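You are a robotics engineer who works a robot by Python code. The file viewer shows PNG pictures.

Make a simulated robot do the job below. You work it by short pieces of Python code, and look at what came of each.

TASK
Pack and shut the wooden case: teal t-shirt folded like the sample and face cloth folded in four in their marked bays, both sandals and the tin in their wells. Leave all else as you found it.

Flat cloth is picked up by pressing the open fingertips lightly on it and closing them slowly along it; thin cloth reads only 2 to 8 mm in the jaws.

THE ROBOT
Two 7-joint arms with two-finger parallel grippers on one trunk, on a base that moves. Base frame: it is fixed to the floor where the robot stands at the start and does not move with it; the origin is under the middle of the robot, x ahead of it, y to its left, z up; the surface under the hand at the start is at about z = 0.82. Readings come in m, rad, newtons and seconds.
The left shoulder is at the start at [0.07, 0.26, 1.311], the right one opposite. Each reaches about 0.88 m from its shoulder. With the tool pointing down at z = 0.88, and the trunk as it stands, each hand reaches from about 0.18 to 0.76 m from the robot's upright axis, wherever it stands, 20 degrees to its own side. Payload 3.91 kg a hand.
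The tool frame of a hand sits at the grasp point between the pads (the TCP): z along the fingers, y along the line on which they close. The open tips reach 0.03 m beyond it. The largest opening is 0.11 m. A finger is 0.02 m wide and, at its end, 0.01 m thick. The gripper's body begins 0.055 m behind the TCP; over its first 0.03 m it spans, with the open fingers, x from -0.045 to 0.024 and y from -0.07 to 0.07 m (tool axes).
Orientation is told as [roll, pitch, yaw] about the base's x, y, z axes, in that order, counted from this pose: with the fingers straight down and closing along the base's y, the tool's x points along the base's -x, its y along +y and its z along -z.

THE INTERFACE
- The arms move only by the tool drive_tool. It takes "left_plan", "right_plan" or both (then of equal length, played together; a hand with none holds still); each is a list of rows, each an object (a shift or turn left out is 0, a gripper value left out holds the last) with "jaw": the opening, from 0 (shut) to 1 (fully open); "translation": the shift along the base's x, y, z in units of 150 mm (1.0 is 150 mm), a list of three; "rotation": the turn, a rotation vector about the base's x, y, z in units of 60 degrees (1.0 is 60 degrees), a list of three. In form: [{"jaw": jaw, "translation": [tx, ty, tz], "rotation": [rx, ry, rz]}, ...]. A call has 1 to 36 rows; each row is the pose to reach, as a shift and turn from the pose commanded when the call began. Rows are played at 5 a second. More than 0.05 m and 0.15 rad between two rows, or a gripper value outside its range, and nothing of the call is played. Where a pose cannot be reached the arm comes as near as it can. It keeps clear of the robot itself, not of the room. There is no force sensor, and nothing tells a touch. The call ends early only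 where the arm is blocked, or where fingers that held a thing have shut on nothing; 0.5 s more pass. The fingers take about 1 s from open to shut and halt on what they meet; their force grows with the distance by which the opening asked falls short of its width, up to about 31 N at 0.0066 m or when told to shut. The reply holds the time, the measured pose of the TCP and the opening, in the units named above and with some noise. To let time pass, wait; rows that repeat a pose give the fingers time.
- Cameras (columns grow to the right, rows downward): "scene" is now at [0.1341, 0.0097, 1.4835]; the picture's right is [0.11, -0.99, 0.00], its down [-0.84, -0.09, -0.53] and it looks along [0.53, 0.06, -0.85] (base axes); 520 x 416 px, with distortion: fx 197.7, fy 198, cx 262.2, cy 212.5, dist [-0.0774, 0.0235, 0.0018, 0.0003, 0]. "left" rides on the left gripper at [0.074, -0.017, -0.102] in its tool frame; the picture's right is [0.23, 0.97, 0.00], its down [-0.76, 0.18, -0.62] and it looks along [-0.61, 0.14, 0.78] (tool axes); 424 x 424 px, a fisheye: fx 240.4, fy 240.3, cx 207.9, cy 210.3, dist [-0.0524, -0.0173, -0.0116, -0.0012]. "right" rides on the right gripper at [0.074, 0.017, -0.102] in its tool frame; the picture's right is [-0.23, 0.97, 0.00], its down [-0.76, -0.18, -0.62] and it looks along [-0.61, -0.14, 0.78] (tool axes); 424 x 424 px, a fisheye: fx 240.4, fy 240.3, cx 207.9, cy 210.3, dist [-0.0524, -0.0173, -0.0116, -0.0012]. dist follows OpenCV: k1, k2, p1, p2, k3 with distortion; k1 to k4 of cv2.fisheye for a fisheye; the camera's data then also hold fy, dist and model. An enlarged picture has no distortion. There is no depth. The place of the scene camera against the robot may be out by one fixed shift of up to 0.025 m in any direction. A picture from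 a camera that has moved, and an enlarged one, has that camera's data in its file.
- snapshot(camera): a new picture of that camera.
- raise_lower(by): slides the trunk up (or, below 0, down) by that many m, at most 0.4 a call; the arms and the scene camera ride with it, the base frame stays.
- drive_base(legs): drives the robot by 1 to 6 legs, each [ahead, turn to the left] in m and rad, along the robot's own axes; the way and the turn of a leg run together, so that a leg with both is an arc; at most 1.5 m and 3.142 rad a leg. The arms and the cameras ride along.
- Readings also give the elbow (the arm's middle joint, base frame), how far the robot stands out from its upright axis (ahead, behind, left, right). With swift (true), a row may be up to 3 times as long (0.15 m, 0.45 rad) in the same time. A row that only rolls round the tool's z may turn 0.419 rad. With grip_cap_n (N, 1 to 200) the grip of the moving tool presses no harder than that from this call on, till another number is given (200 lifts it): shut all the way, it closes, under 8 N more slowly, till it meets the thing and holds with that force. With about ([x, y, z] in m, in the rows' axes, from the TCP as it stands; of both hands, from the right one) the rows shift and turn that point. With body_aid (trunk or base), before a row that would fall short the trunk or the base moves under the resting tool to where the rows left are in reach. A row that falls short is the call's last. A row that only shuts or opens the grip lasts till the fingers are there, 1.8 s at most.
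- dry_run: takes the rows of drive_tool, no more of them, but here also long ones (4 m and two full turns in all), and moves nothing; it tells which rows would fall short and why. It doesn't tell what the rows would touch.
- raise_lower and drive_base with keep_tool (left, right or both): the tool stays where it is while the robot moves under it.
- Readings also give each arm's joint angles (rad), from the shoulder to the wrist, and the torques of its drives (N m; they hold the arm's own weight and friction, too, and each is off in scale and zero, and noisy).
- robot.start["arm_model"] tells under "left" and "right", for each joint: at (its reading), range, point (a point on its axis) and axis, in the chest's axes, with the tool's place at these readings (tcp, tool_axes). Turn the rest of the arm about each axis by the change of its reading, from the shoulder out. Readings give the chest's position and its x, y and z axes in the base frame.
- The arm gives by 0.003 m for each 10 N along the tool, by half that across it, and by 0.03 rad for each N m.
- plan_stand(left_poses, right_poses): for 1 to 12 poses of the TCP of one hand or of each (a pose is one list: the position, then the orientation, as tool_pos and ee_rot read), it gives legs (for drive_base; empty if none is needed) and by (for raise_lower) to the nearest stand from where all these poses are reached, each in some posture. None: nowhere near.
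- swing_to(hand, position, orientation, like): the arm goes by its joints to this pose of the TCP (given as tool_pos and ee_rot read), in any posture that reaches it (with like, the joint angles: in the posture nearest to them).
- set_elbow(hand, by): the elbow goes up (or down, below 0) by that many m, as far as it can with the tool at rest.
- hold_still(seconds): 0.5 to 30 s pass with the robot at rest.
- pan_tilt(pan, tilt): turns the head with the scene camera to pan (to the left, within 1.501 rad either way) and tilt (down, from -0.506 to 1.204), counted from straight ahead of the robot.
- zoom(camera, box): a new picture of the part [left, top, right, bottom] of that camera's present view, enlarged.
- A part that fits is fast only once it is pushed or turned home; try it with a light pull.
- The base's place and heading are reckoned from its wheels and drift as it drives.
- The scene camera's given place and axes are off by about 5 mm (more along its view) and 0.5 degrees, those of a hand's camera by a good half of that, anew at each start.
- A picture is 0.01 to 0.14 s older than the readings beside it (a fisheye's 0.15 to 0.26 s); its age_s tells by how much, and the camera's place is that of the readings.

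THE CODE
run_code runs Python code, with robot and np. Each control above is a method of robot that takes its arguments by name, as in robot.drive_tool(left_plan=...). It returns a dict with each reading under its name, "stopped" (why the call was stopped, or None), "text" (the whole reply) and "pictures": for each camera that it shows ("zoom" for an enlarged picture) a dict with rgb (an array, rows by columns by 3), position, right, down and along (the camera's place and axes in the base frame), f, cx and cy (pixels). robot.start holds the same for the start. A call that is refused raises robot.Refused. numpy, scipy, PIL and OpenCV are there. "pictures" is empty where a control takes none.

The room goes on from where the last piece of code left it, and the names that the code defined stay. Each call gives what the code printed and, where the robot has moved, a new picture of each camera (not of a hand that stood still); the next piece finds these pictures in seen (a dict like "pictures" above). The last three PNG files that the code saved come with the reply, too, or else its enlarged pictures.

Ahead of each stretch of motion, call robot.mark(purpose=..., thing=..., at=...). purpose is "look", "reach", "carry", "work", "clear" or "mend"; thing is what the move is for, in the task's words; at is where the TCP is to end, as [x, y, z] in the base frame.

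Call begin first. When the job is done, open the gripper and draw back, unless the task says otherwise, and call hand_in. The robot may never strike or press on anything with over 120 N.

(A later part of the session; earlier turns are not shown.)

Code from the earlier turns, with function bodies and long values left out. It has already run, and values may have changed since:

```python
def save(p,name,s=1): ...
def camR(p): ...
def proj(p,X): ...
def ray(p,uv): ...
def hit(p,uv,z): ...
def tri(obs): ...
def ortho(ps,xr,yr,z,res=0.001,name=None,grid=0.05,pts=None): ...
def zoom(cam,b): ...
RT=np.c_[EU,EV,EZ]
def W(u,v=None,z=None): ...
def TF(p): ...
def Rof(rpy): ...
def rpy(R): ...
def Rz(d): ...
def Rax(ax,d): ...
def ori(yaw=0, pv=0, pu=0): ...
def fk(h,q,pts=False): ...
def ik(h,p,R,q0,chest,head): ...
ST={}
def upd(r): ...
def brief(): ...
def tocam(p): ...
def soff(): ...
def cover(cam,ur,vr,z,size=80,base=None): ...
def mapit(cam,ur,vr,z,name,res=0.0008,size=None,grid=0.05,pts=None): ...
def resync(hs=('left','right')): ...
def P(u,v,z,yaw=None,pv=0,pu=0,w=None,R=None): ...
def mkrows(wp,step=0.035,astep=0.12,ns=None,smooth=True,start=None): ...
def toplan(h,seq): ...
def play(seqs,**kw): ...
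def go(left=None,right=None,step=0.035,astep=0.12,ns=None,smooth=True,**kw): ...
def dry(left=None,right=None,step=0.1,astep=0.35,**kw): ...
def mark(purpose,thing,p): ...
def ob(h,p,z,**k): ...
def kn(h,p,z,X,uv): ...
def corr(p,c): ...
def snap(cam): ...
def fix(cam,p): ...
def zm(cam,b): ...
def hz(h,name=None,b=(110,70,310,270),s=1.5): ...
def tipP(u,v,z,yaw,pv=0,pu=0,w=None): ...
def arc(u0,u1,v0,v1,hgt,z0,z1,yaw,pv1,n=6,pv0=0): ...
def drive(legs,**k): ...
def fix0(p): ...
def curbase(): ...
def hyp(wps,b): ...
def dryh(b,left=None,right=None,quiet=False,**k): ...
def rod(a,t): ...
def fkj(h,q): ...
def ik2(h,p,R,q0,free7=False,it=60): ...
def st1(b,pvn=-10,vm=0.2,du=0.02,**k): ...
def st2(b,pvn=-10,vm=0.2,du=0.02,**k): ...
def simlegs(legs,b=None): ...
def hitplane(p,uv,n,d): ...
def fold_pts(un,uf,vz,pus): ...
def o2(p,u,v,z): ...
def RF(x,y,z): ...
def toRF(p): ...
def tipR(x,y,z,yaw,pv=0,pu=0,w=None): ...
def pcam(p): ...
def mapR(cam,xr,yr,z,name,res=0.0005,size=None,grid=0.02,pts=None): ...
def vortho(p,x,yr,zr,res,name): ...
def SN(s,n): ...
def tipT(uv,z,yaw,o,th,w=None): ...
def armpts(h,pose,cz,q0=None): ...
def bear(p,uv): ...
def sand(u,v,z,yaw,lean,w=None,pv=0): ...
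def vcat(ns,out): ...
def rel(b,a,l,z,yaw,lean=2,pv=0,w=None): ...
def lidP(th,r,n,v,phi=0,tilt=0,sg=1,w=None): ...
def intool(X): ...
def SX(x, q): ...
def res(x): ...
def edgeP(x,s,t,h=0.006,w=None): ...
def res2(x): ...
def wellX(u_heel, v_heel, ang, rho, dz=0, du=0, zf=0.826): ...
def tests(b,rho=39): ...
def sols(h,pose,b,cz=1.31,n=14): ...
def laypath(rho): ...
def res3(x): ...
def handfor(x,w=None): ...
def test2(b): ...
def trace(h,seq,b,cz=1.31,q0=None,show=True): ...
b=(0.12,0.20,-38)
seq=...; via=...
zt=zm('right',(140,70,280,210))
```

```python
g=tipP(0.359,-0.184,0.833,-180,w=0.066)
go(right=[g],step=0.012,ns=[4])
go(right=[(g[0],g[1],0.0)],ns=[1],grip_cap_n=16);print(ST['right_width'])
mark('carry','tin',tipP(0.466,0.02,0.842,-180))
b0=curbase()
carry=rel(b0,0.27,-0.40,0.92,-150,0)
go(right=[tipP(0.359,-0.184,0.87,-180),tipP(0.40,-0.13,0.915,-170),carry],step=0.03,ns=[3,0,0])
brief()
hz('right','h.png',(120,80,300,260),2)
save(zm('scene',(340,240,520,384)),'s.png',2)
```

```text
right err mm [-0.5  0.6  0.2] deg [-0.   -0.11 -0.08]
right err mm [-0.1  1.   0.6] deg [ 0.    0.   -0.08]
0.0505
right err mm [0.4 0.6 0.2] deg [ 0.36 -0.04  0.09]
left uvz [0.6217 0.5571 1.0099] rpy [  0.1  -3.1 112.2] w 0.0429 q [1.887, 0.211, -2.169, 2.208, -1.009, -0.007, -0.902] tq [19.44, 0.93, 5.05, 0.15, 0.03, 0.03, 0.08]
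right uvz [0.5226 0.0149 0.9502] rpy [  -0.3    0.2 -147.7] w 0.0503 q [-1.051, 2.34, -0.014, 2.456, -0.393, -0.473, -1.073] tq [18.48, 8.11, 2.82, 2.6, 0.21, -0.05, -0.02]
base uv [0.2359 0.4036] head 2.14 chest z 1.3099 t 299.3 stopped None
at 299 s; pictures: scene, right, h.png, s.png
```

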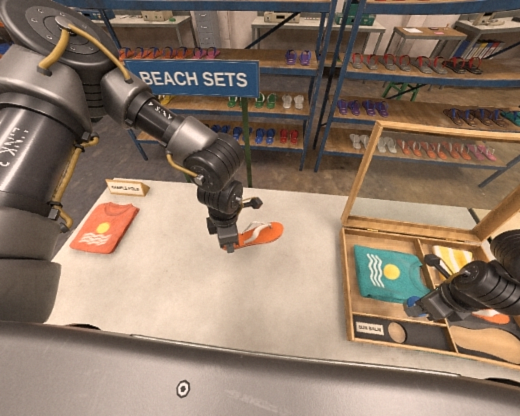

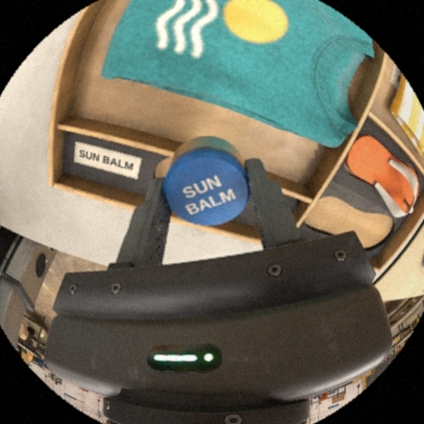

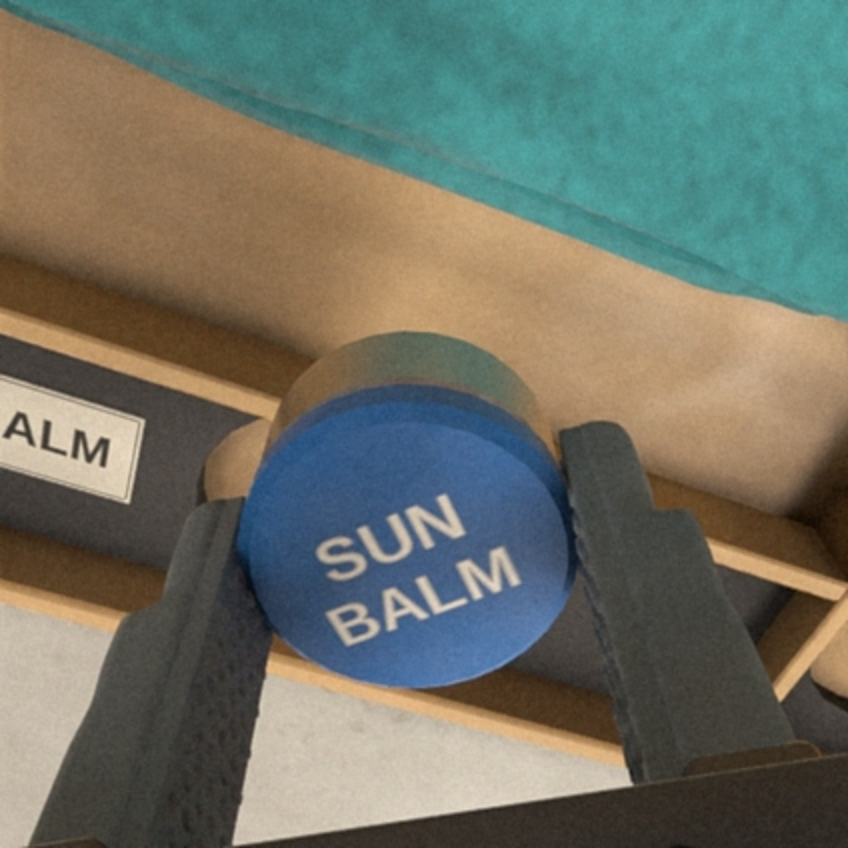

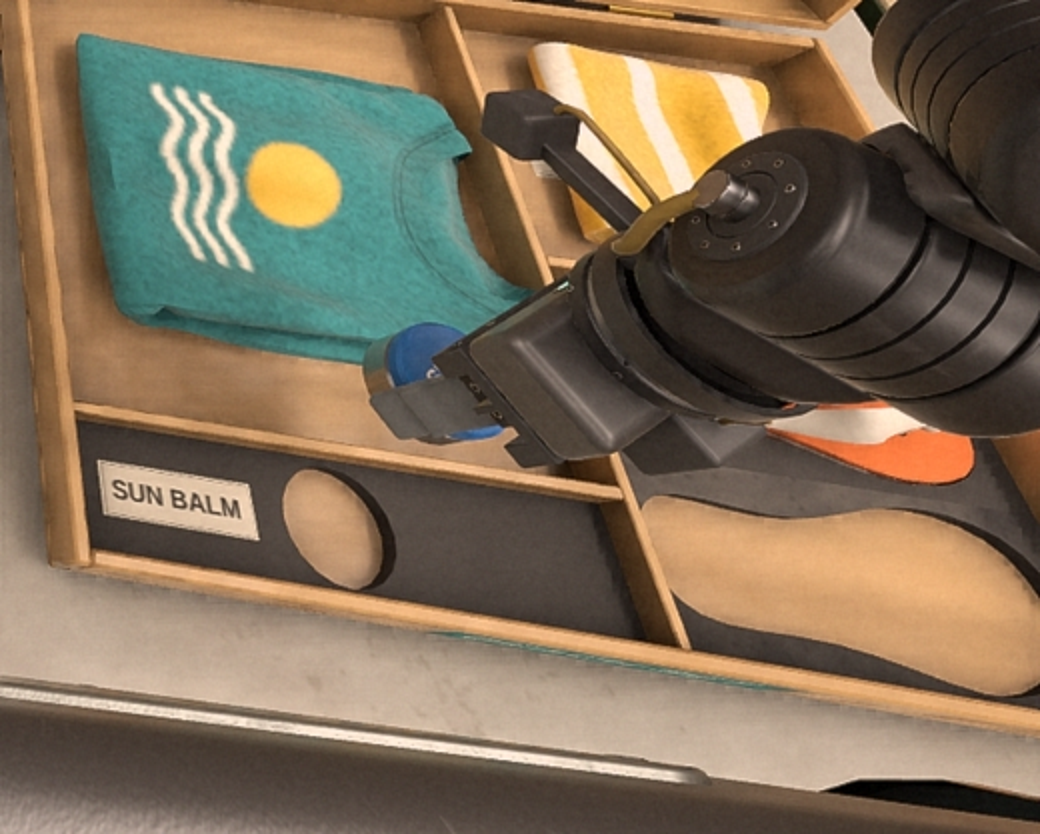

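```python
legs=[[-0.26,0],[0,np.radians(-55.6)],[0.241,0],[0,np.radians(14.5)]]
print(simlegs(legs))
mark('carry','sandal',(0.482,-0.165,0.865))
drive(legs);brief()
upd(robot.pan_tilt(pan=0.15,tilt=1.0))
ps=snap('scene');save(ps,'s.png',2)
```

```text
[(np.float64(-0.023), np.float64(0.393), np.float64(2.2)), (np.float64(-0.023), np.float64(0.393), np.float64(-53.4)), (np.float64(0.121), np.float64(0.2), np.float64(-53.4)), (np.float64(0.121), np.float64(0.2), np.float64(-38.9))]
left uvz [0.5235 0.0741 1.0094] rpy [ 0.1 -3.2 72.8] w 0.0429 q [1.885, 0.211, -2.168, 2.208, -1.009, -0.009, -0.902] tq [19.3, 1.27, 5.68, 0.47, 0.1, 0.02, 0.06]
right uvz [ 0.1026 -0.2815  0.9505] rpy [ -0.1   0.2 172.6] w 0.0503 q [-1.051, 2.342, -0.012, 2.459, -0.394, -0.476, -1.065] tq [17.79, 7.89, 2.88, 2.92, 0.28, -0.03, -0.07]
base uv [0.1292 0.2007] head -37.0 chest z 1.3099 t 306.5 stopped None
at 308 s; pictures: scene, right, left, s.png
```

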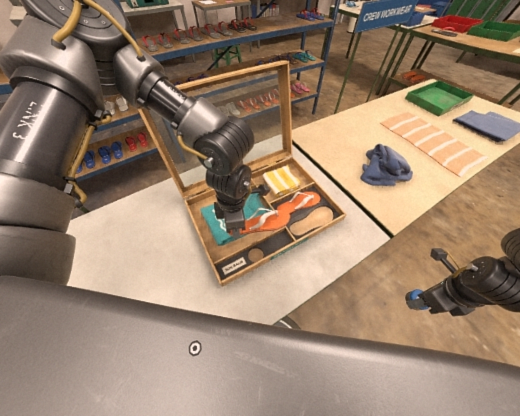

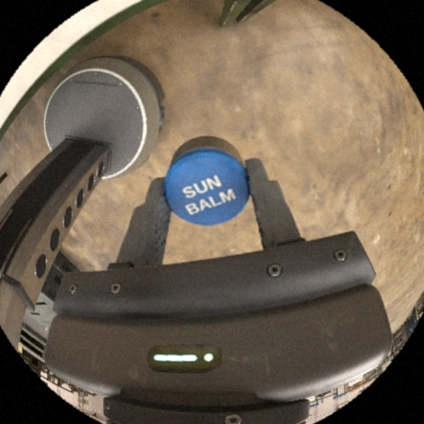

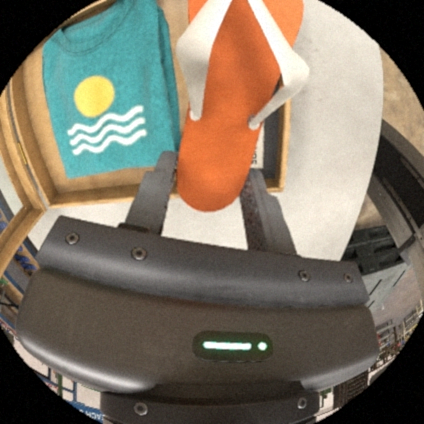

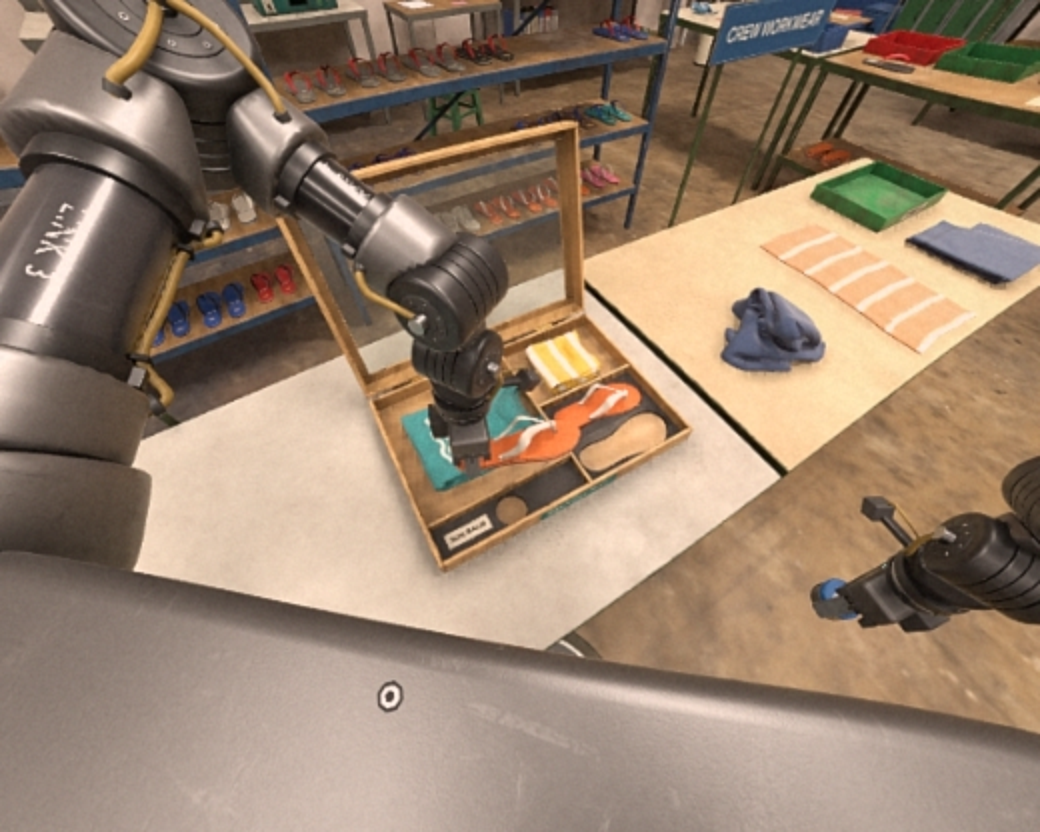

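```python
tl=mapit('scene',(0.39,0.65),(-0.38,0.10),0.838,'o1.png',0.0004,size=70,grid=0.02)
zs=zm('scene',(220,190,300,254));save(zs,'s.png',2)
pl=snap('left');save(pl,'h.png',2)
```

```text
at 308 s; pictures: o1.png, s.png, h.png
```

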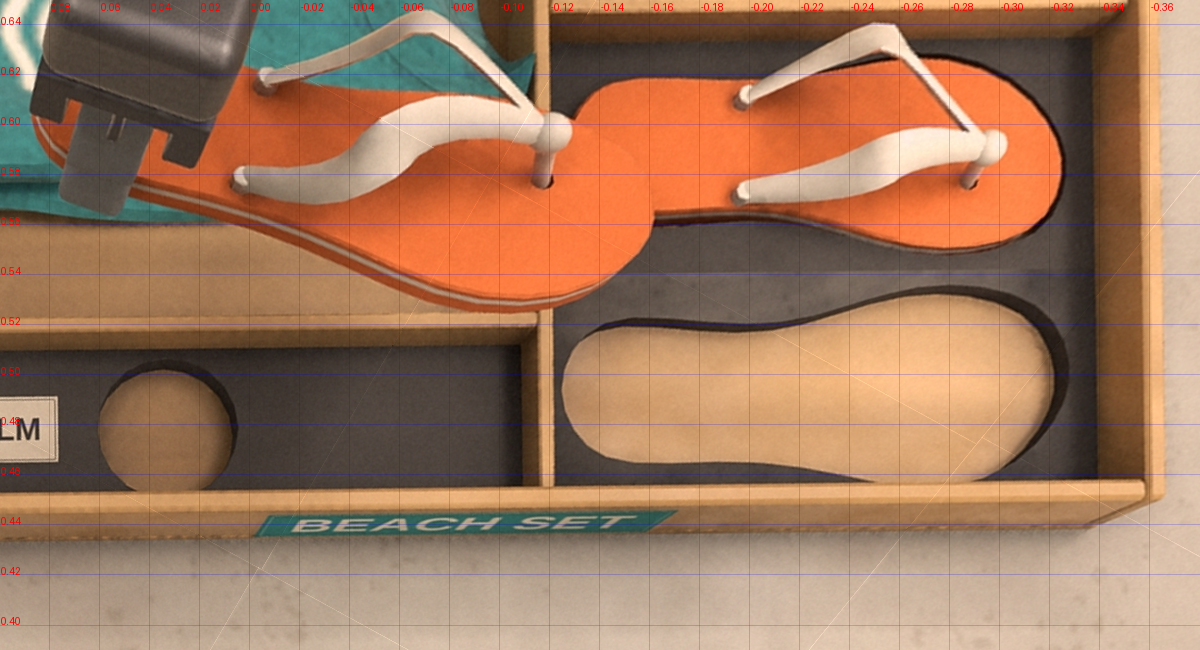

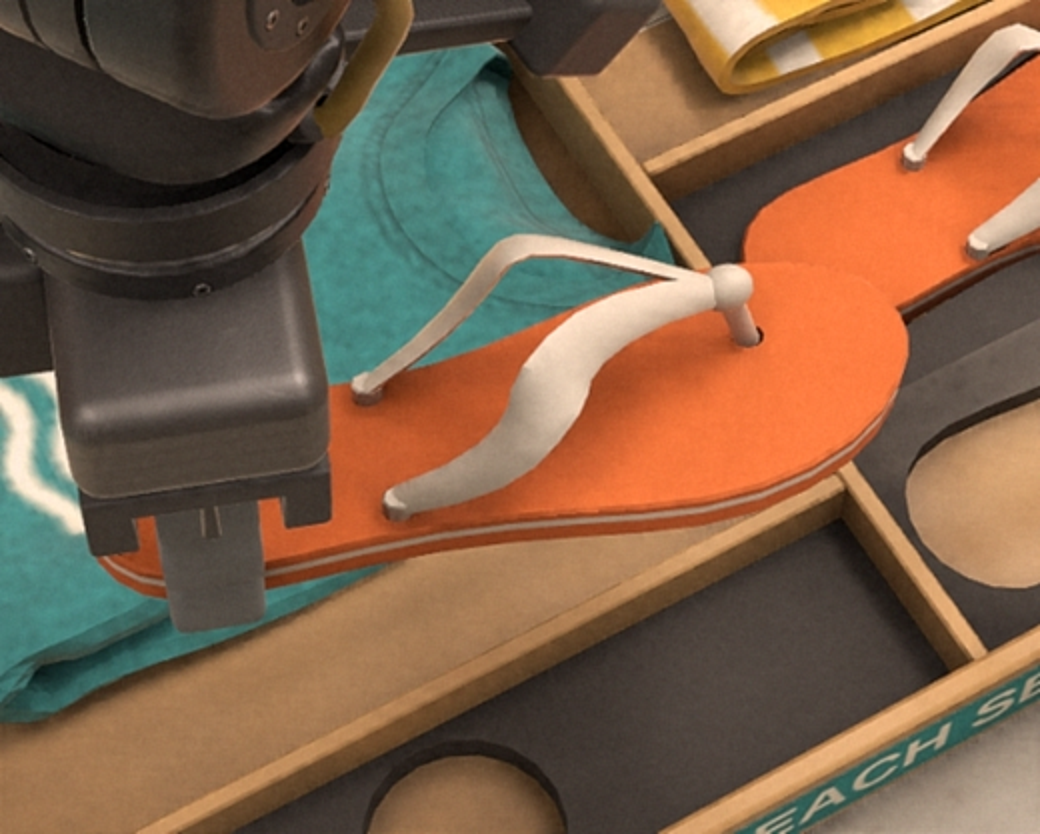

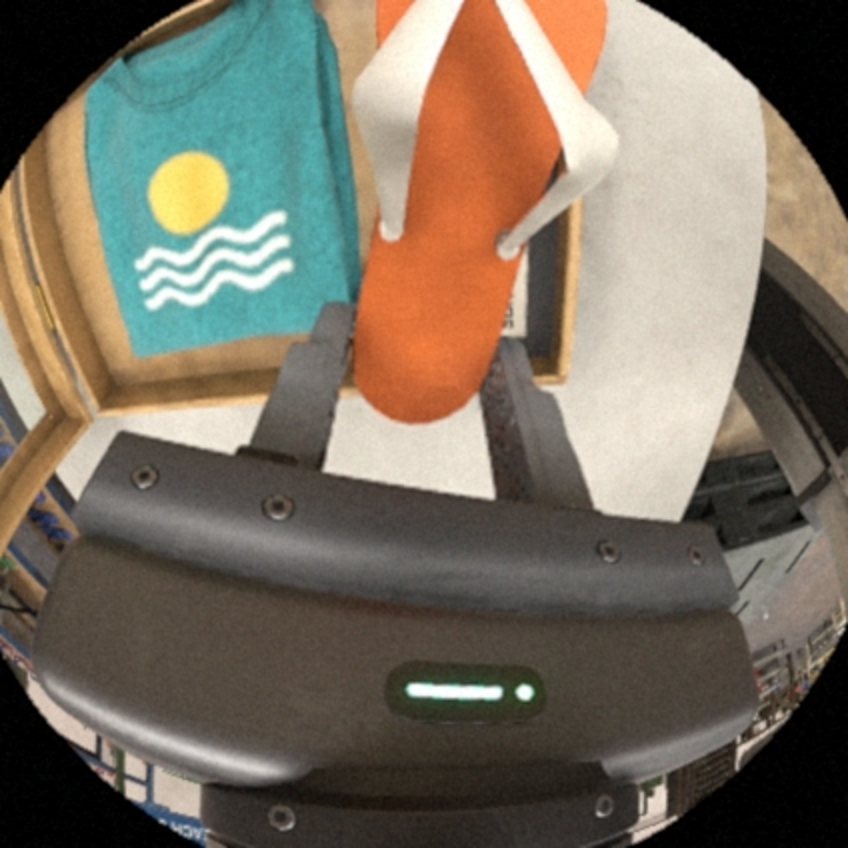

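```python
zl=zm('left',(150,0,330,180))
print(TF(ST['left_tool_pos']),np.degrees(rpy(RT.T@Rof(ST['left_ee_rot']))))
for nm,a,b in (('far anchor',(365,385),(391,230)),('near anchor',(395,501),(510,250))):
    X,e=tri([(zs,np.array(a)/2),(pl,np.array(b)/2)]);print(nm,X,np.round(e,4))
save(zl,'h.png',2)
ortho([zl,pl],(0.44,0.58),(-0.11,0.12),0.9875,0.00025,'o1.png',0.02,None)
ortho([zs],(0.44,0.58),(-0.11,0.12),0.9875,0.00025,'o2.png',0.02,None)
```

```text
[0.5238 0.0746 1.0094] [ 0.1146 -3.094  72.7816]
far anchor [0.5275 0.0279 1.0009] [0. 0.]
near anchor [0.4992 0.0351 0.9984] [0.0003 0.0003]
at 308 s; pictures: h.png, o1.png, o2.png
```

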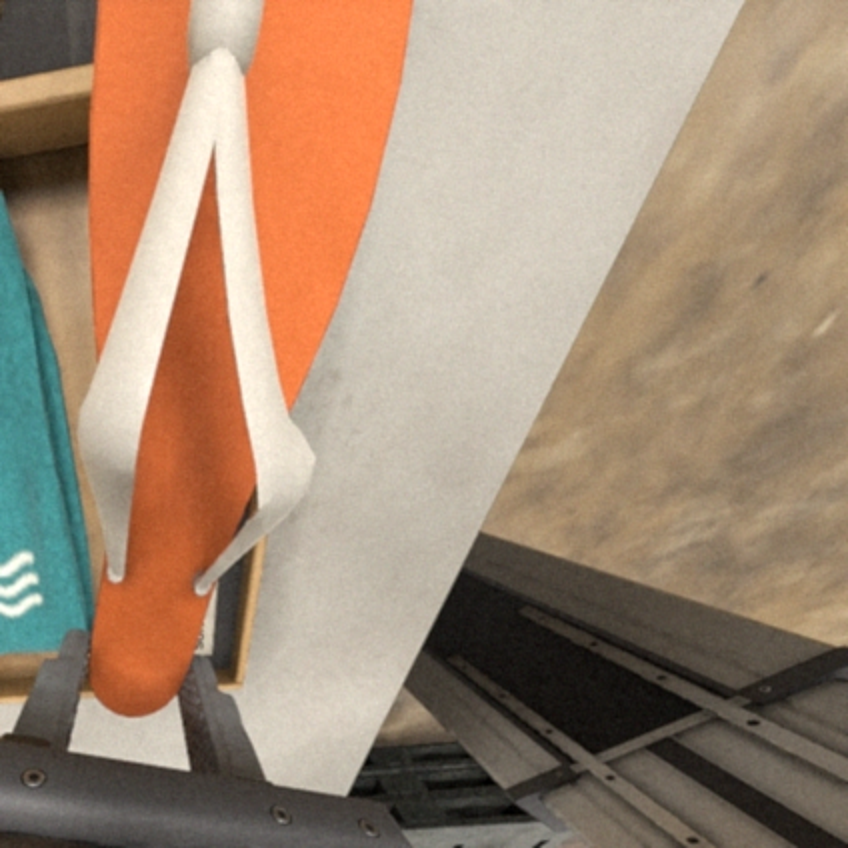

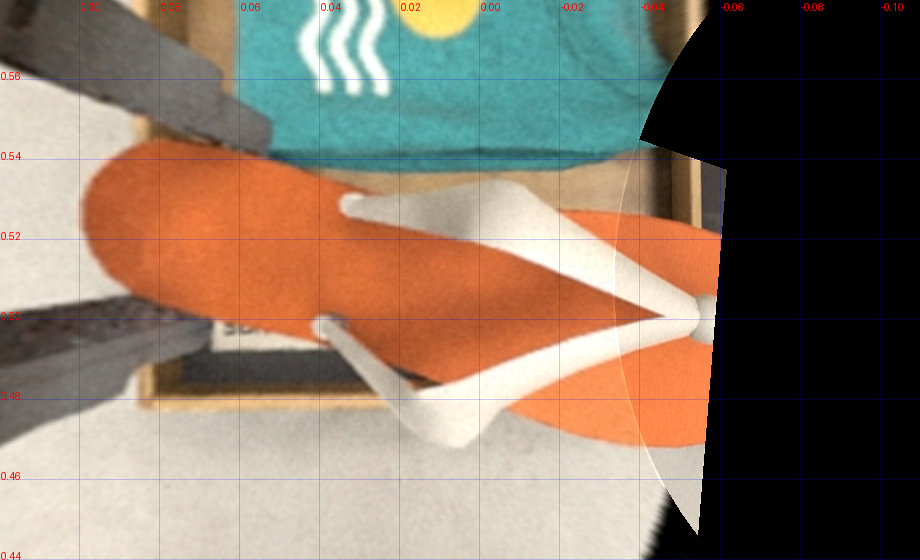

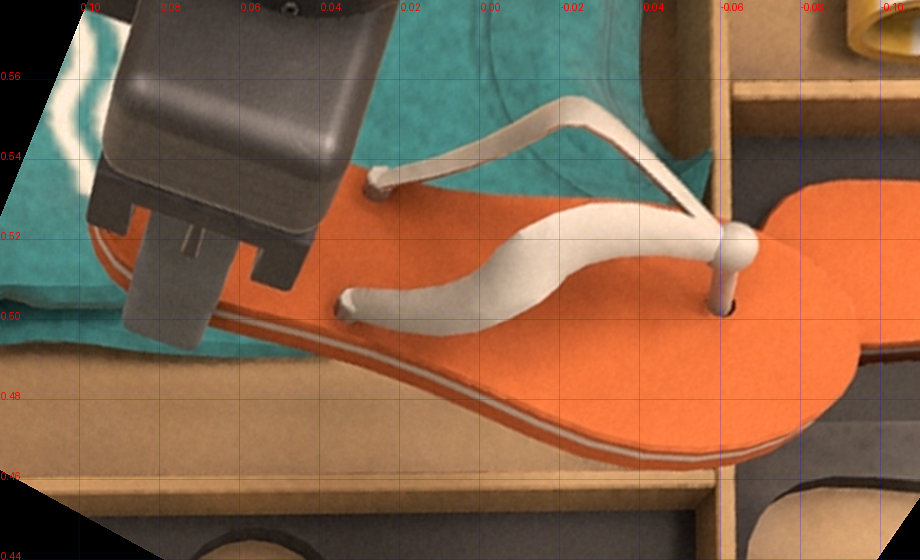

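```python
hv=sand(0.4945,-0.151,0.878,-273.4,3,pv=2);fn=sand(0.4945,-0.151,0.8385,-273.4,3,pv=2)
w=[sand(0.50,-0.09,0.925,-277,3,pv=1.5),hv]
r=dry(left=w+[fn])
if 'every row' in r['text']:
    go(left=w,step=0.022,ns=[0,5])
    brief()
    pl=snap('left');save(pl,'h.png',2)
    mapit('left',(0.42,0.58),(-0.30,-0.07),0.838,'o1.png',0.00025,size=130,grid=0.02)
    zs=zm('scene',(270,180,360,252));save(zs,'s.png',2)
```

```text
4 rows: every row is in reach
left err mm [0.3 0.5 0.3] deg [-0.01  0.11  0.11]
left uvz [ 0.4937 -0.152   0.9082] rpy [-1.9 -3.  86.7] w 0.0429 q [1.541, -0.314, -2.143, 1.127, -1.105, 0.202, -1.058] tq [22.47, 0.45, 5.56, -1.4, 0.06, -0.09, 0.11]
right uvz [ 0.1027 -0.2811  0.9507] rpy [ -0.1   0.2 172.6] w 0.0503 q [-1.047, 2.342, -0.014, 2.461, -0.396, -0.476, -1.065] tq [17.46, 8.42, 2.76, 2.45, 0.27, -0.08, 0.03]
base uv [0.1292 0.2007] head -37.0 chest z 1.3092 t 310.7 stopped None
at 311 s; pictures: scene, left, h.png, o1.png, s.png
```

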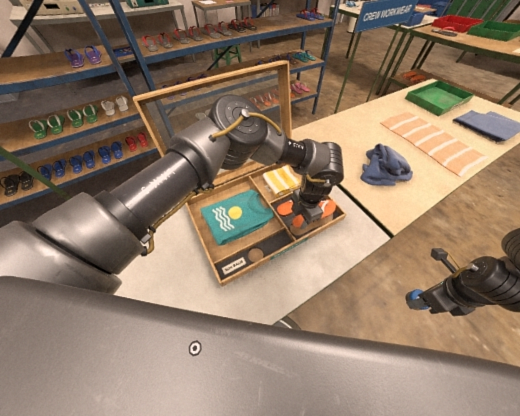

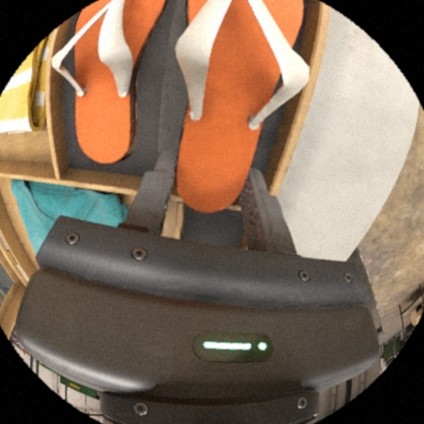

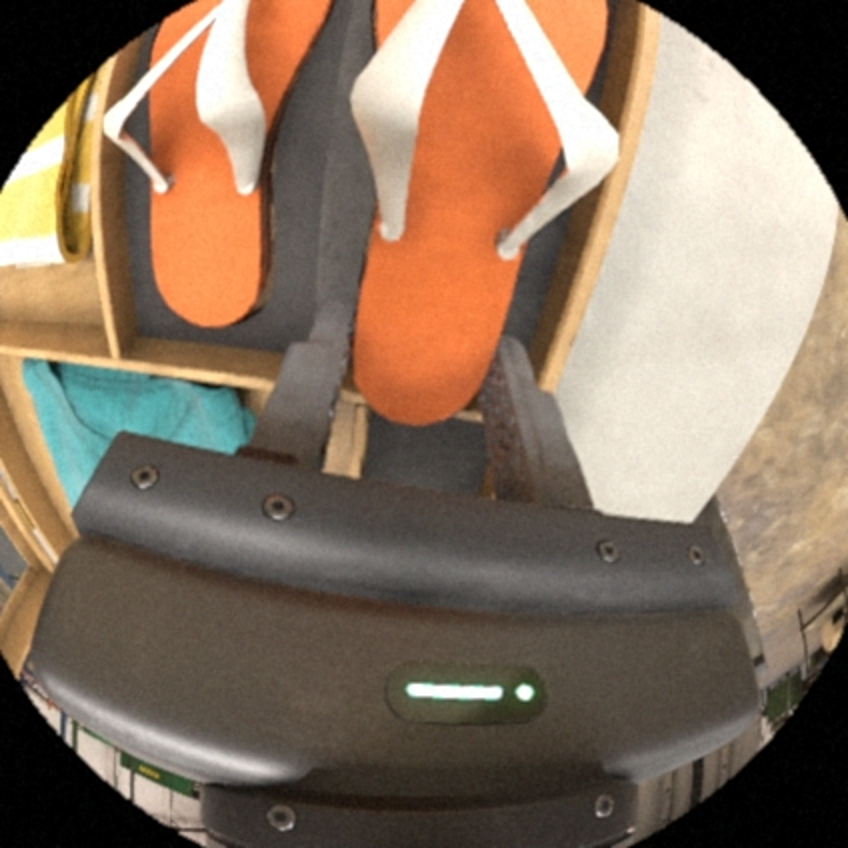

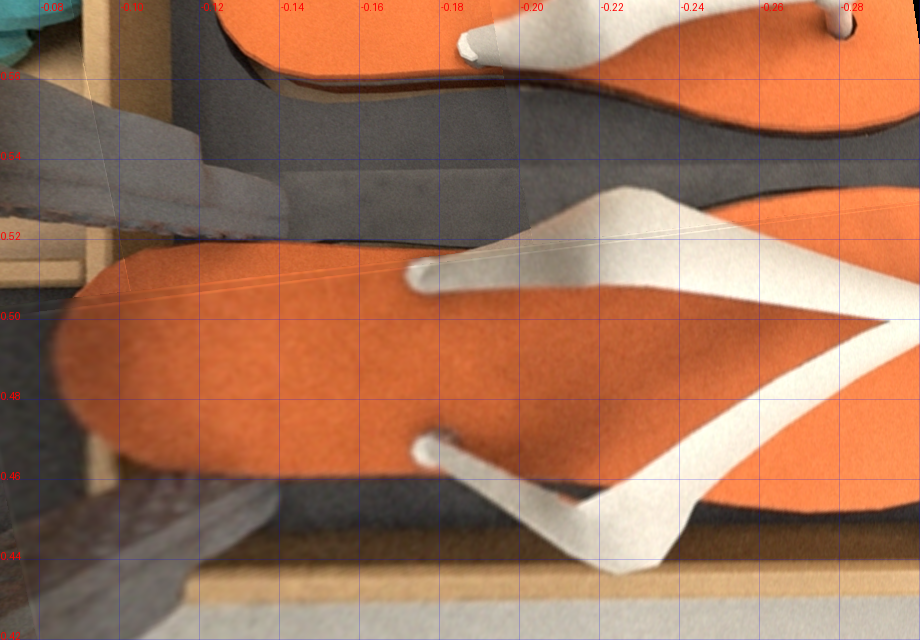

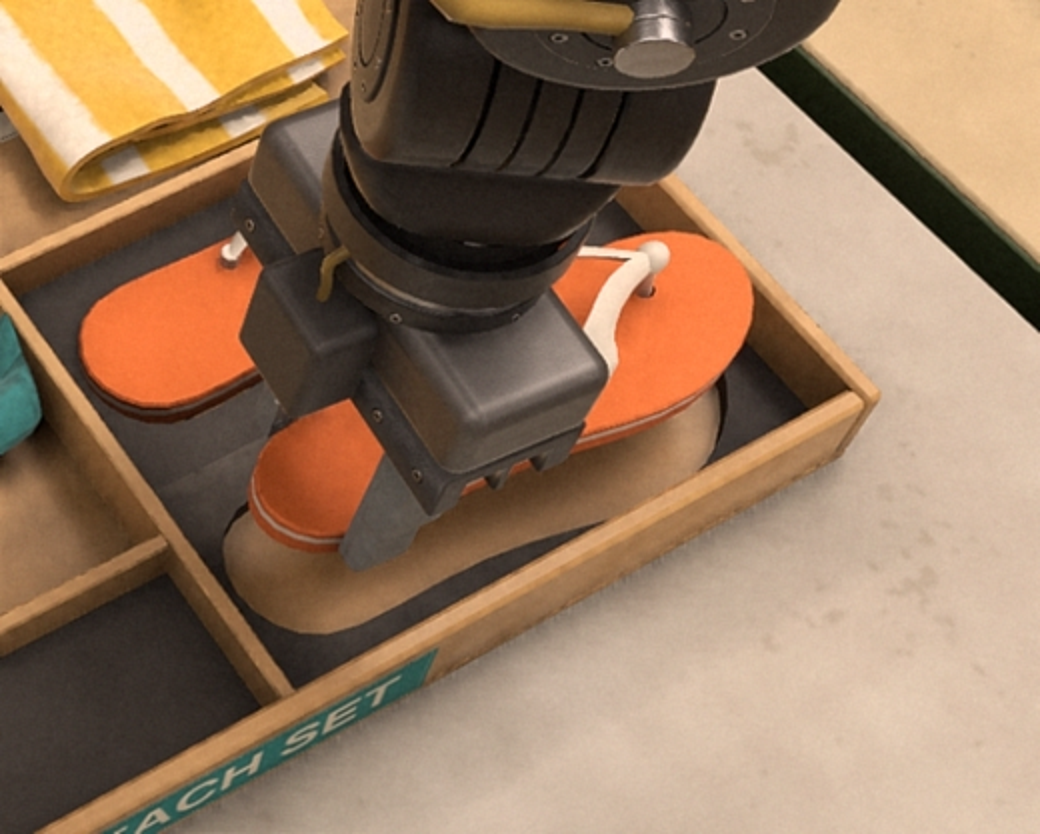

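```python
fn=sand(0.4928,-0.1497,0.839,-273.1,3,pv=2)
go(left=[sand(0.4928,-0.1497,0.855,-273.1,3,pv=2),fn],step=0.012,ns=[2,4])
brief()
pl=snap('left');save(pl,'h.png',2)
zs=zm('scene',(275,188,355,252));save(zs,'s.png',2)
```

```text
left err mm [ 0.4  0.5 -0.1] deg [-0.01  0.11 -0.19]
left uvz [ 0.4921 -0.1507  0.8688] rpy [-1.9 -3.  86.7] w 0.0429 q [1.438, -0.326, -2.143, 1.026, -1.108, 0.145, -1.129] tq [20.86, -1.85, 4.61, -1.56, 0.08, 0.02, 0.05]
right uvz [ 0.1028 -0.2813  0.9506] rpy [ -0.1   0.2 172.6] w 0.0503 q [-1.044, 2.342, -0.016, 2.463, -0.396, -0.475, -1.063] tq [17.48, 9.32, 3.41, 2.62, 0.17, 0.03, 0.02]
base uv [0.1292 0.2007] head -37.0 chest z 1.3084 t 312.3 stopped None
at 312 s; pictures: scene, left, h.png, s.png
```

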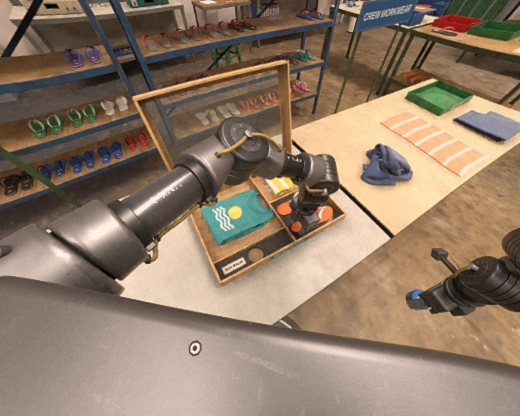

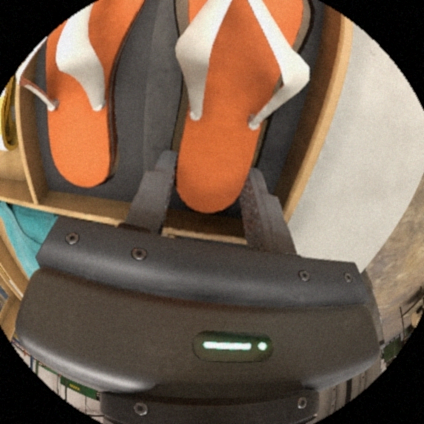

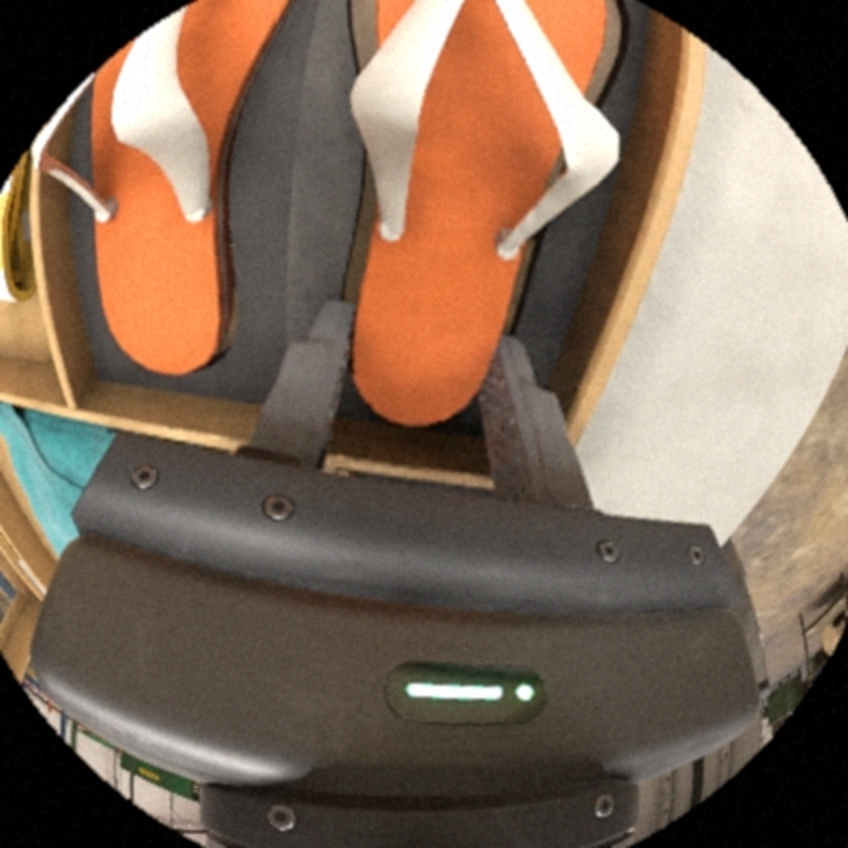

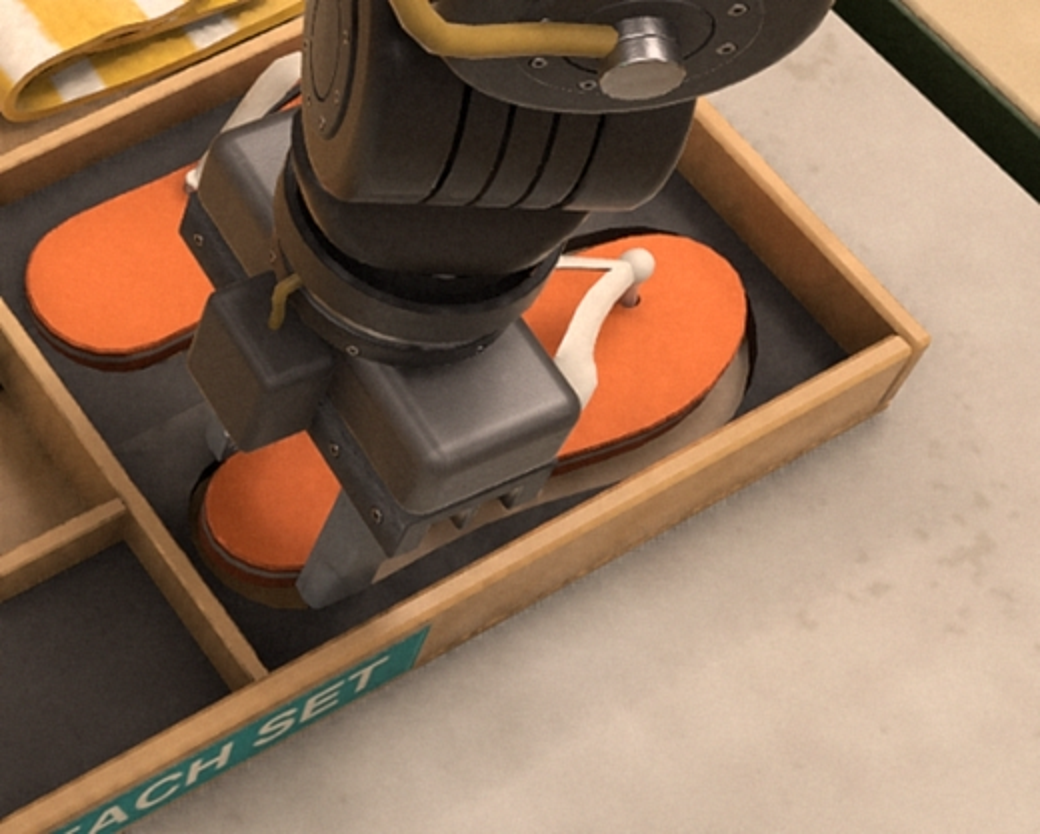

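```python
mark('clear','sandal',sand(0.4935,-0.150,0.89,-273.1,3,pv=2))
go(left=[sand(0.4932,-0.1497,0.839,-273.1,3,pv=2,w=0.058),sand(0.4945,-0.1497,0.85,-273.1,3,pv=2,w=0.061),sand(0.50,-0.150,0.885,-273.1,3,pv=2,w=0.061)],step=0.012,ns=[6,2,3])
brief()
pl=snap('left');save(pl,'h.png',2)
mapit('left',(0.43,0.65),(-0.31,-0.09),0.840,'o1.png',0.00025,size=130,grid=0.02)
zs=zm('scene',(270,180,360,252));save(zs,'s.png',2)
```

```text
left err mm [ 0.3  0.6 -0.2] deg [ 0.1   0.1  -0.19]
left uvz [ 0.4992 -0.1509  0.9147] rpy [-1.9 -3.1 86.7] w 0.0612 q [1.531, -0.288, -2.08, 1.122, -1.164, 0.169, -1.1] tq [22.47, 0.3, 5.71, -0.76, -0.1, -0.06, 0.11]
right uvz [ 0.1027 -0.2811  0.9506] rpy [ -0.1   0.2 172.6] w 0.0503 q [-1.044, 2.342, -0.016, 2.463, -0.396, -0.475, -1.063] tq [18.3, 8.45, 2.46, 2.77, 0.17, -0.03, 0.06]
base uv [0.1292 0.2007] head -37.0 chest z 1.3084 t 315.2 stopped None
at 315 s; pictures: scene, left, h.png, o1.png, s.png
```

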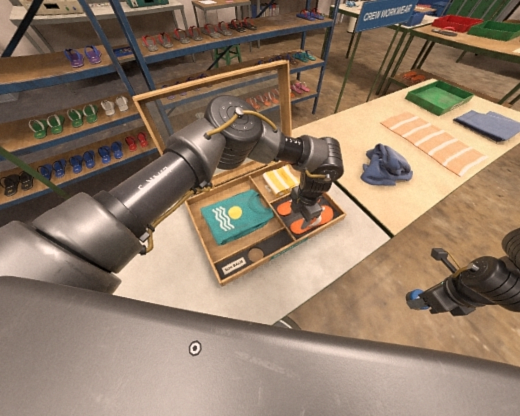

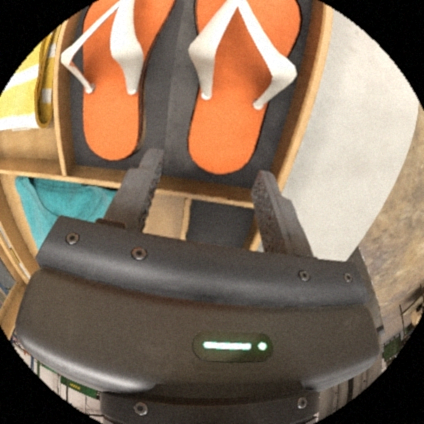

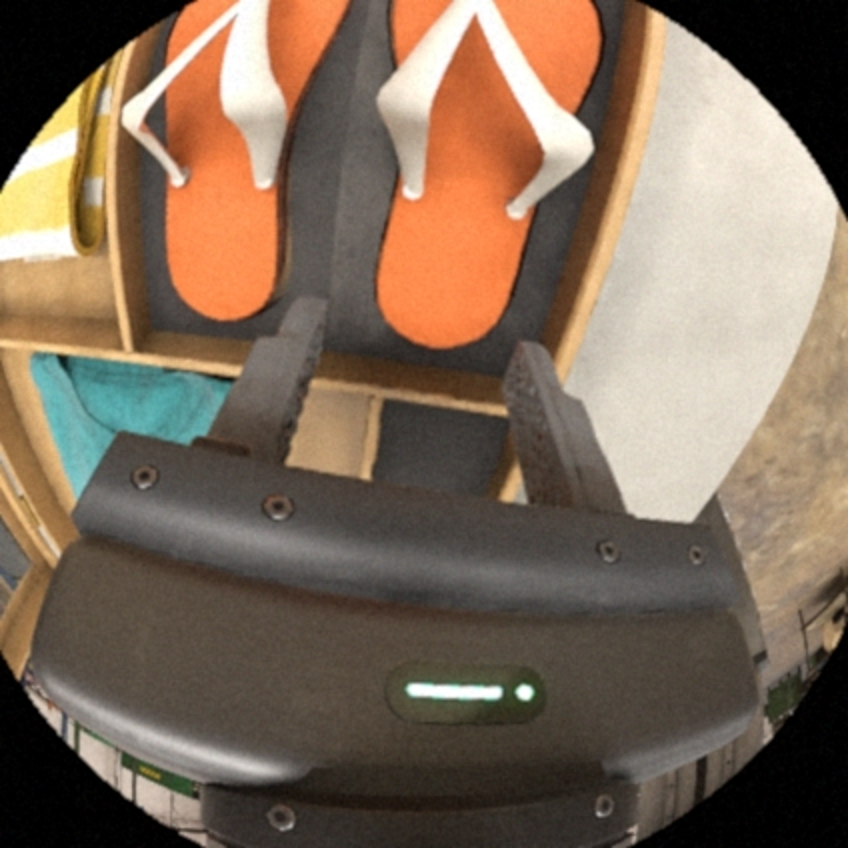

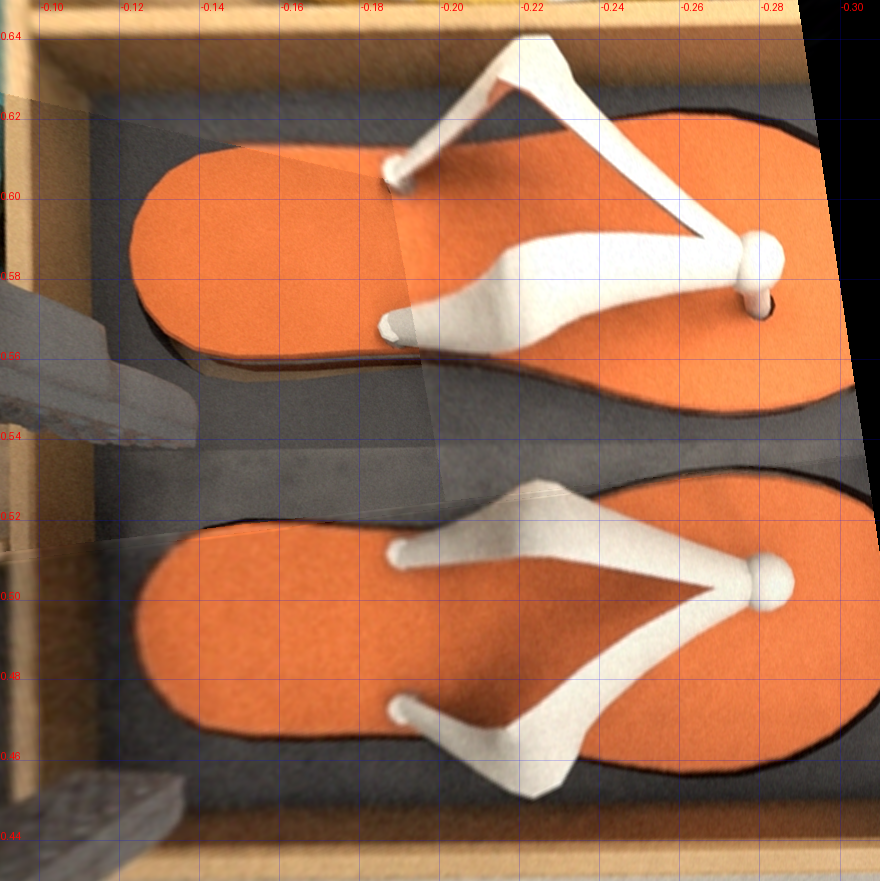

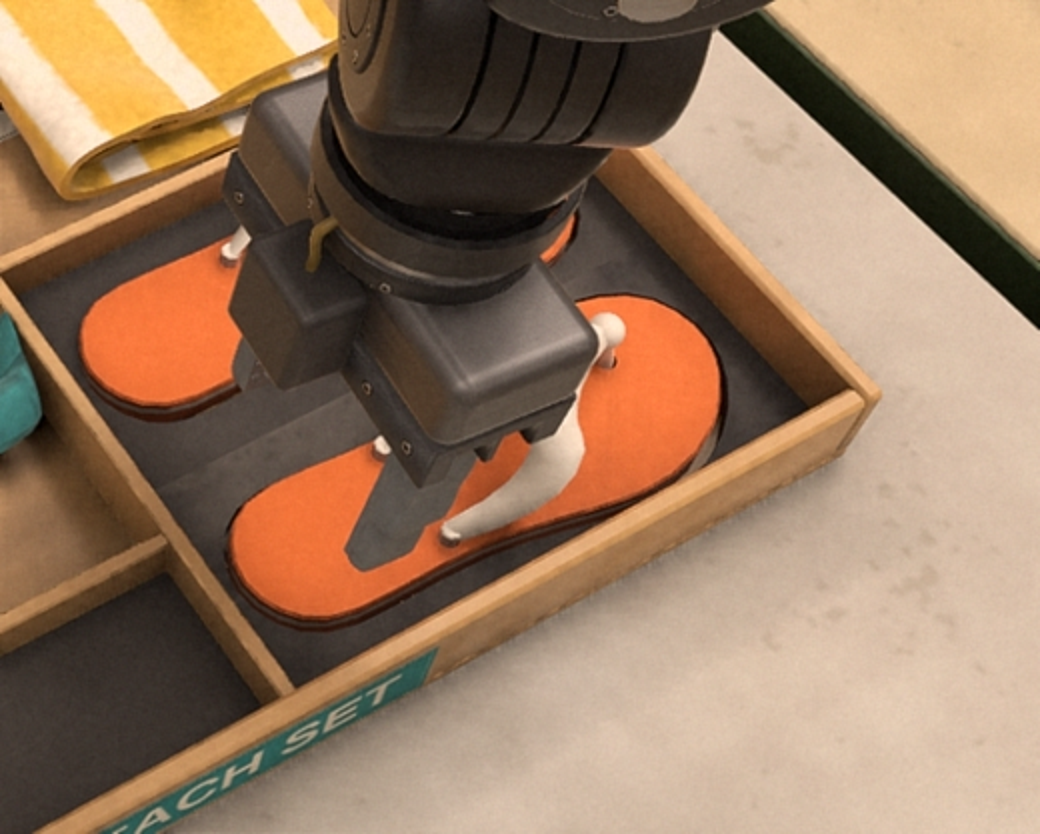

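```python
for nm,a,b in (('far sandal lat',(231,251),(179,177)),('near sandal med',(383,443),(412,190)),('near sandal lat',(451,534),(516,210))):
    X,e=tri([(zs,np.array(a)/2),(pl,np.array(b)/2)]);print(nm,X,np.round(e,4))
save(zm('scene',(272,196,312,240)),'s.png',2)
save(zm('left',(70,90,210,190)),'h.png',2)
```

```text
far sandal lat [ 0.6026 -0.192   0.8513] [0.002 0.002]
near sandal med [ 0.512  -0.1931  0.8527] [0.0004 0.0004]
near sandal lat [ 0.4745 -0.1934  0.8497] [0.0006 0.0006]
at 315 s; pictures: s.png, h.png
```

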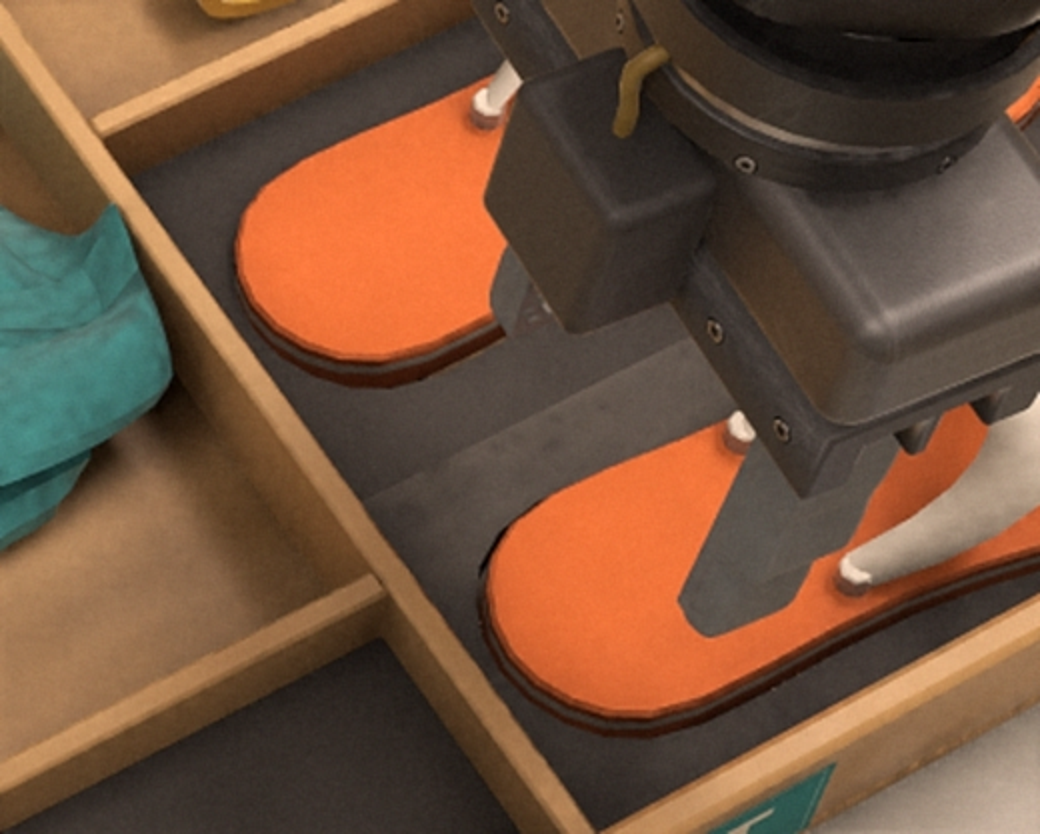

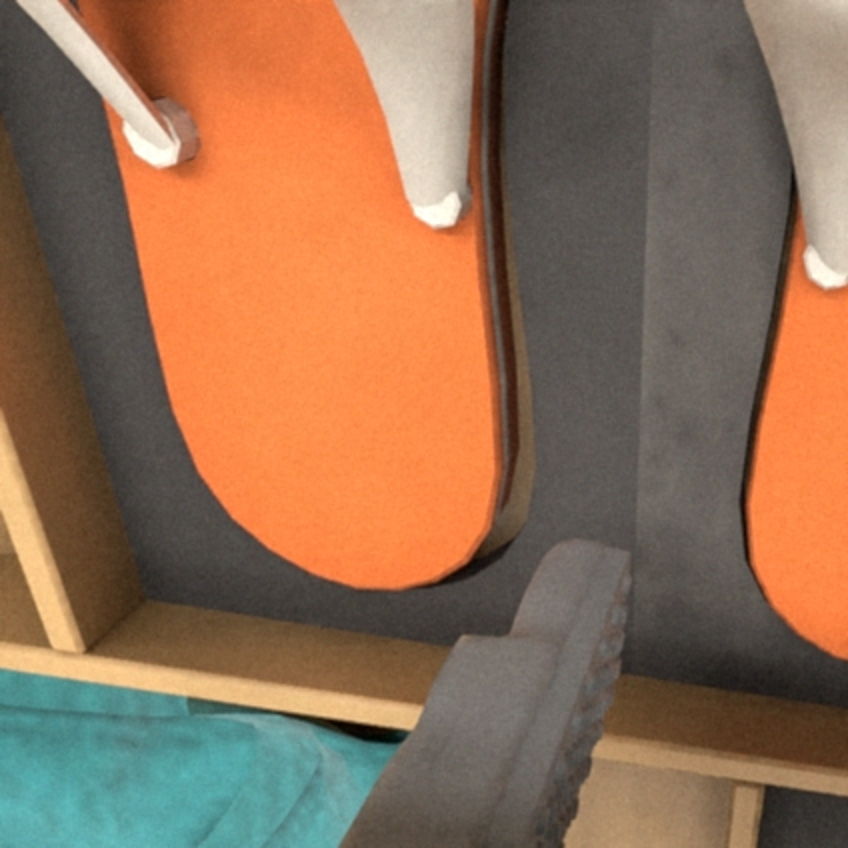

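```python
zlid=zm('scene',(120,80,220,220));save(zlid,'s0.png',1.5)
Lw=[sand(0.51,-0.13,0.93,-265,2,w=0.062),sand(0.62,0.10,1.0,-195,0,w=0.07),tipP(0.79,0.27,1.09,-125,pu=-45,w=0.075)]
Rw=[tipP(0.12,-0.27,0.92,-187),tipP(0.30,-0.16,0.92,-183),tipP(0.45,-0.035,0.905,-180)]
r=dry(left=Lw+[Lw[-1]]*2,right=Rw+[tipP(0.476,0.0335,0.89,-180),tipP(0.476,0.0335,0.841,-180)],step=0.06)
if 'every row' in r['text']:
    mark('carry','tin',tipP(0.476,0.0335,0.841,-180))
    go(left=Lw,right=Rw,step=0.035,astep=0.13)
    brief()
    tr=mapit('right',(0.42,0.54),(-0.03,0.10),0.838,'o1.png',0.00018,size=110,grid=0.01)
    save(snap('left'),'h.png',2)
```

```text
14 rows: right hand would fall short: row 3, 4, 5, 6, 7, 8, 9, 10, 11, 12, 13, 14 (row 3: joint 1, 2, 4 at its end (1 is at the shoulder); short by 0.043 m and 0.0 rad; the last pose is in reach with the trunk moved by 0.05 m; with body_aid the robot looks for a place from which the rows are in reach)
at 315 s; pictures: scene, s0.png
```

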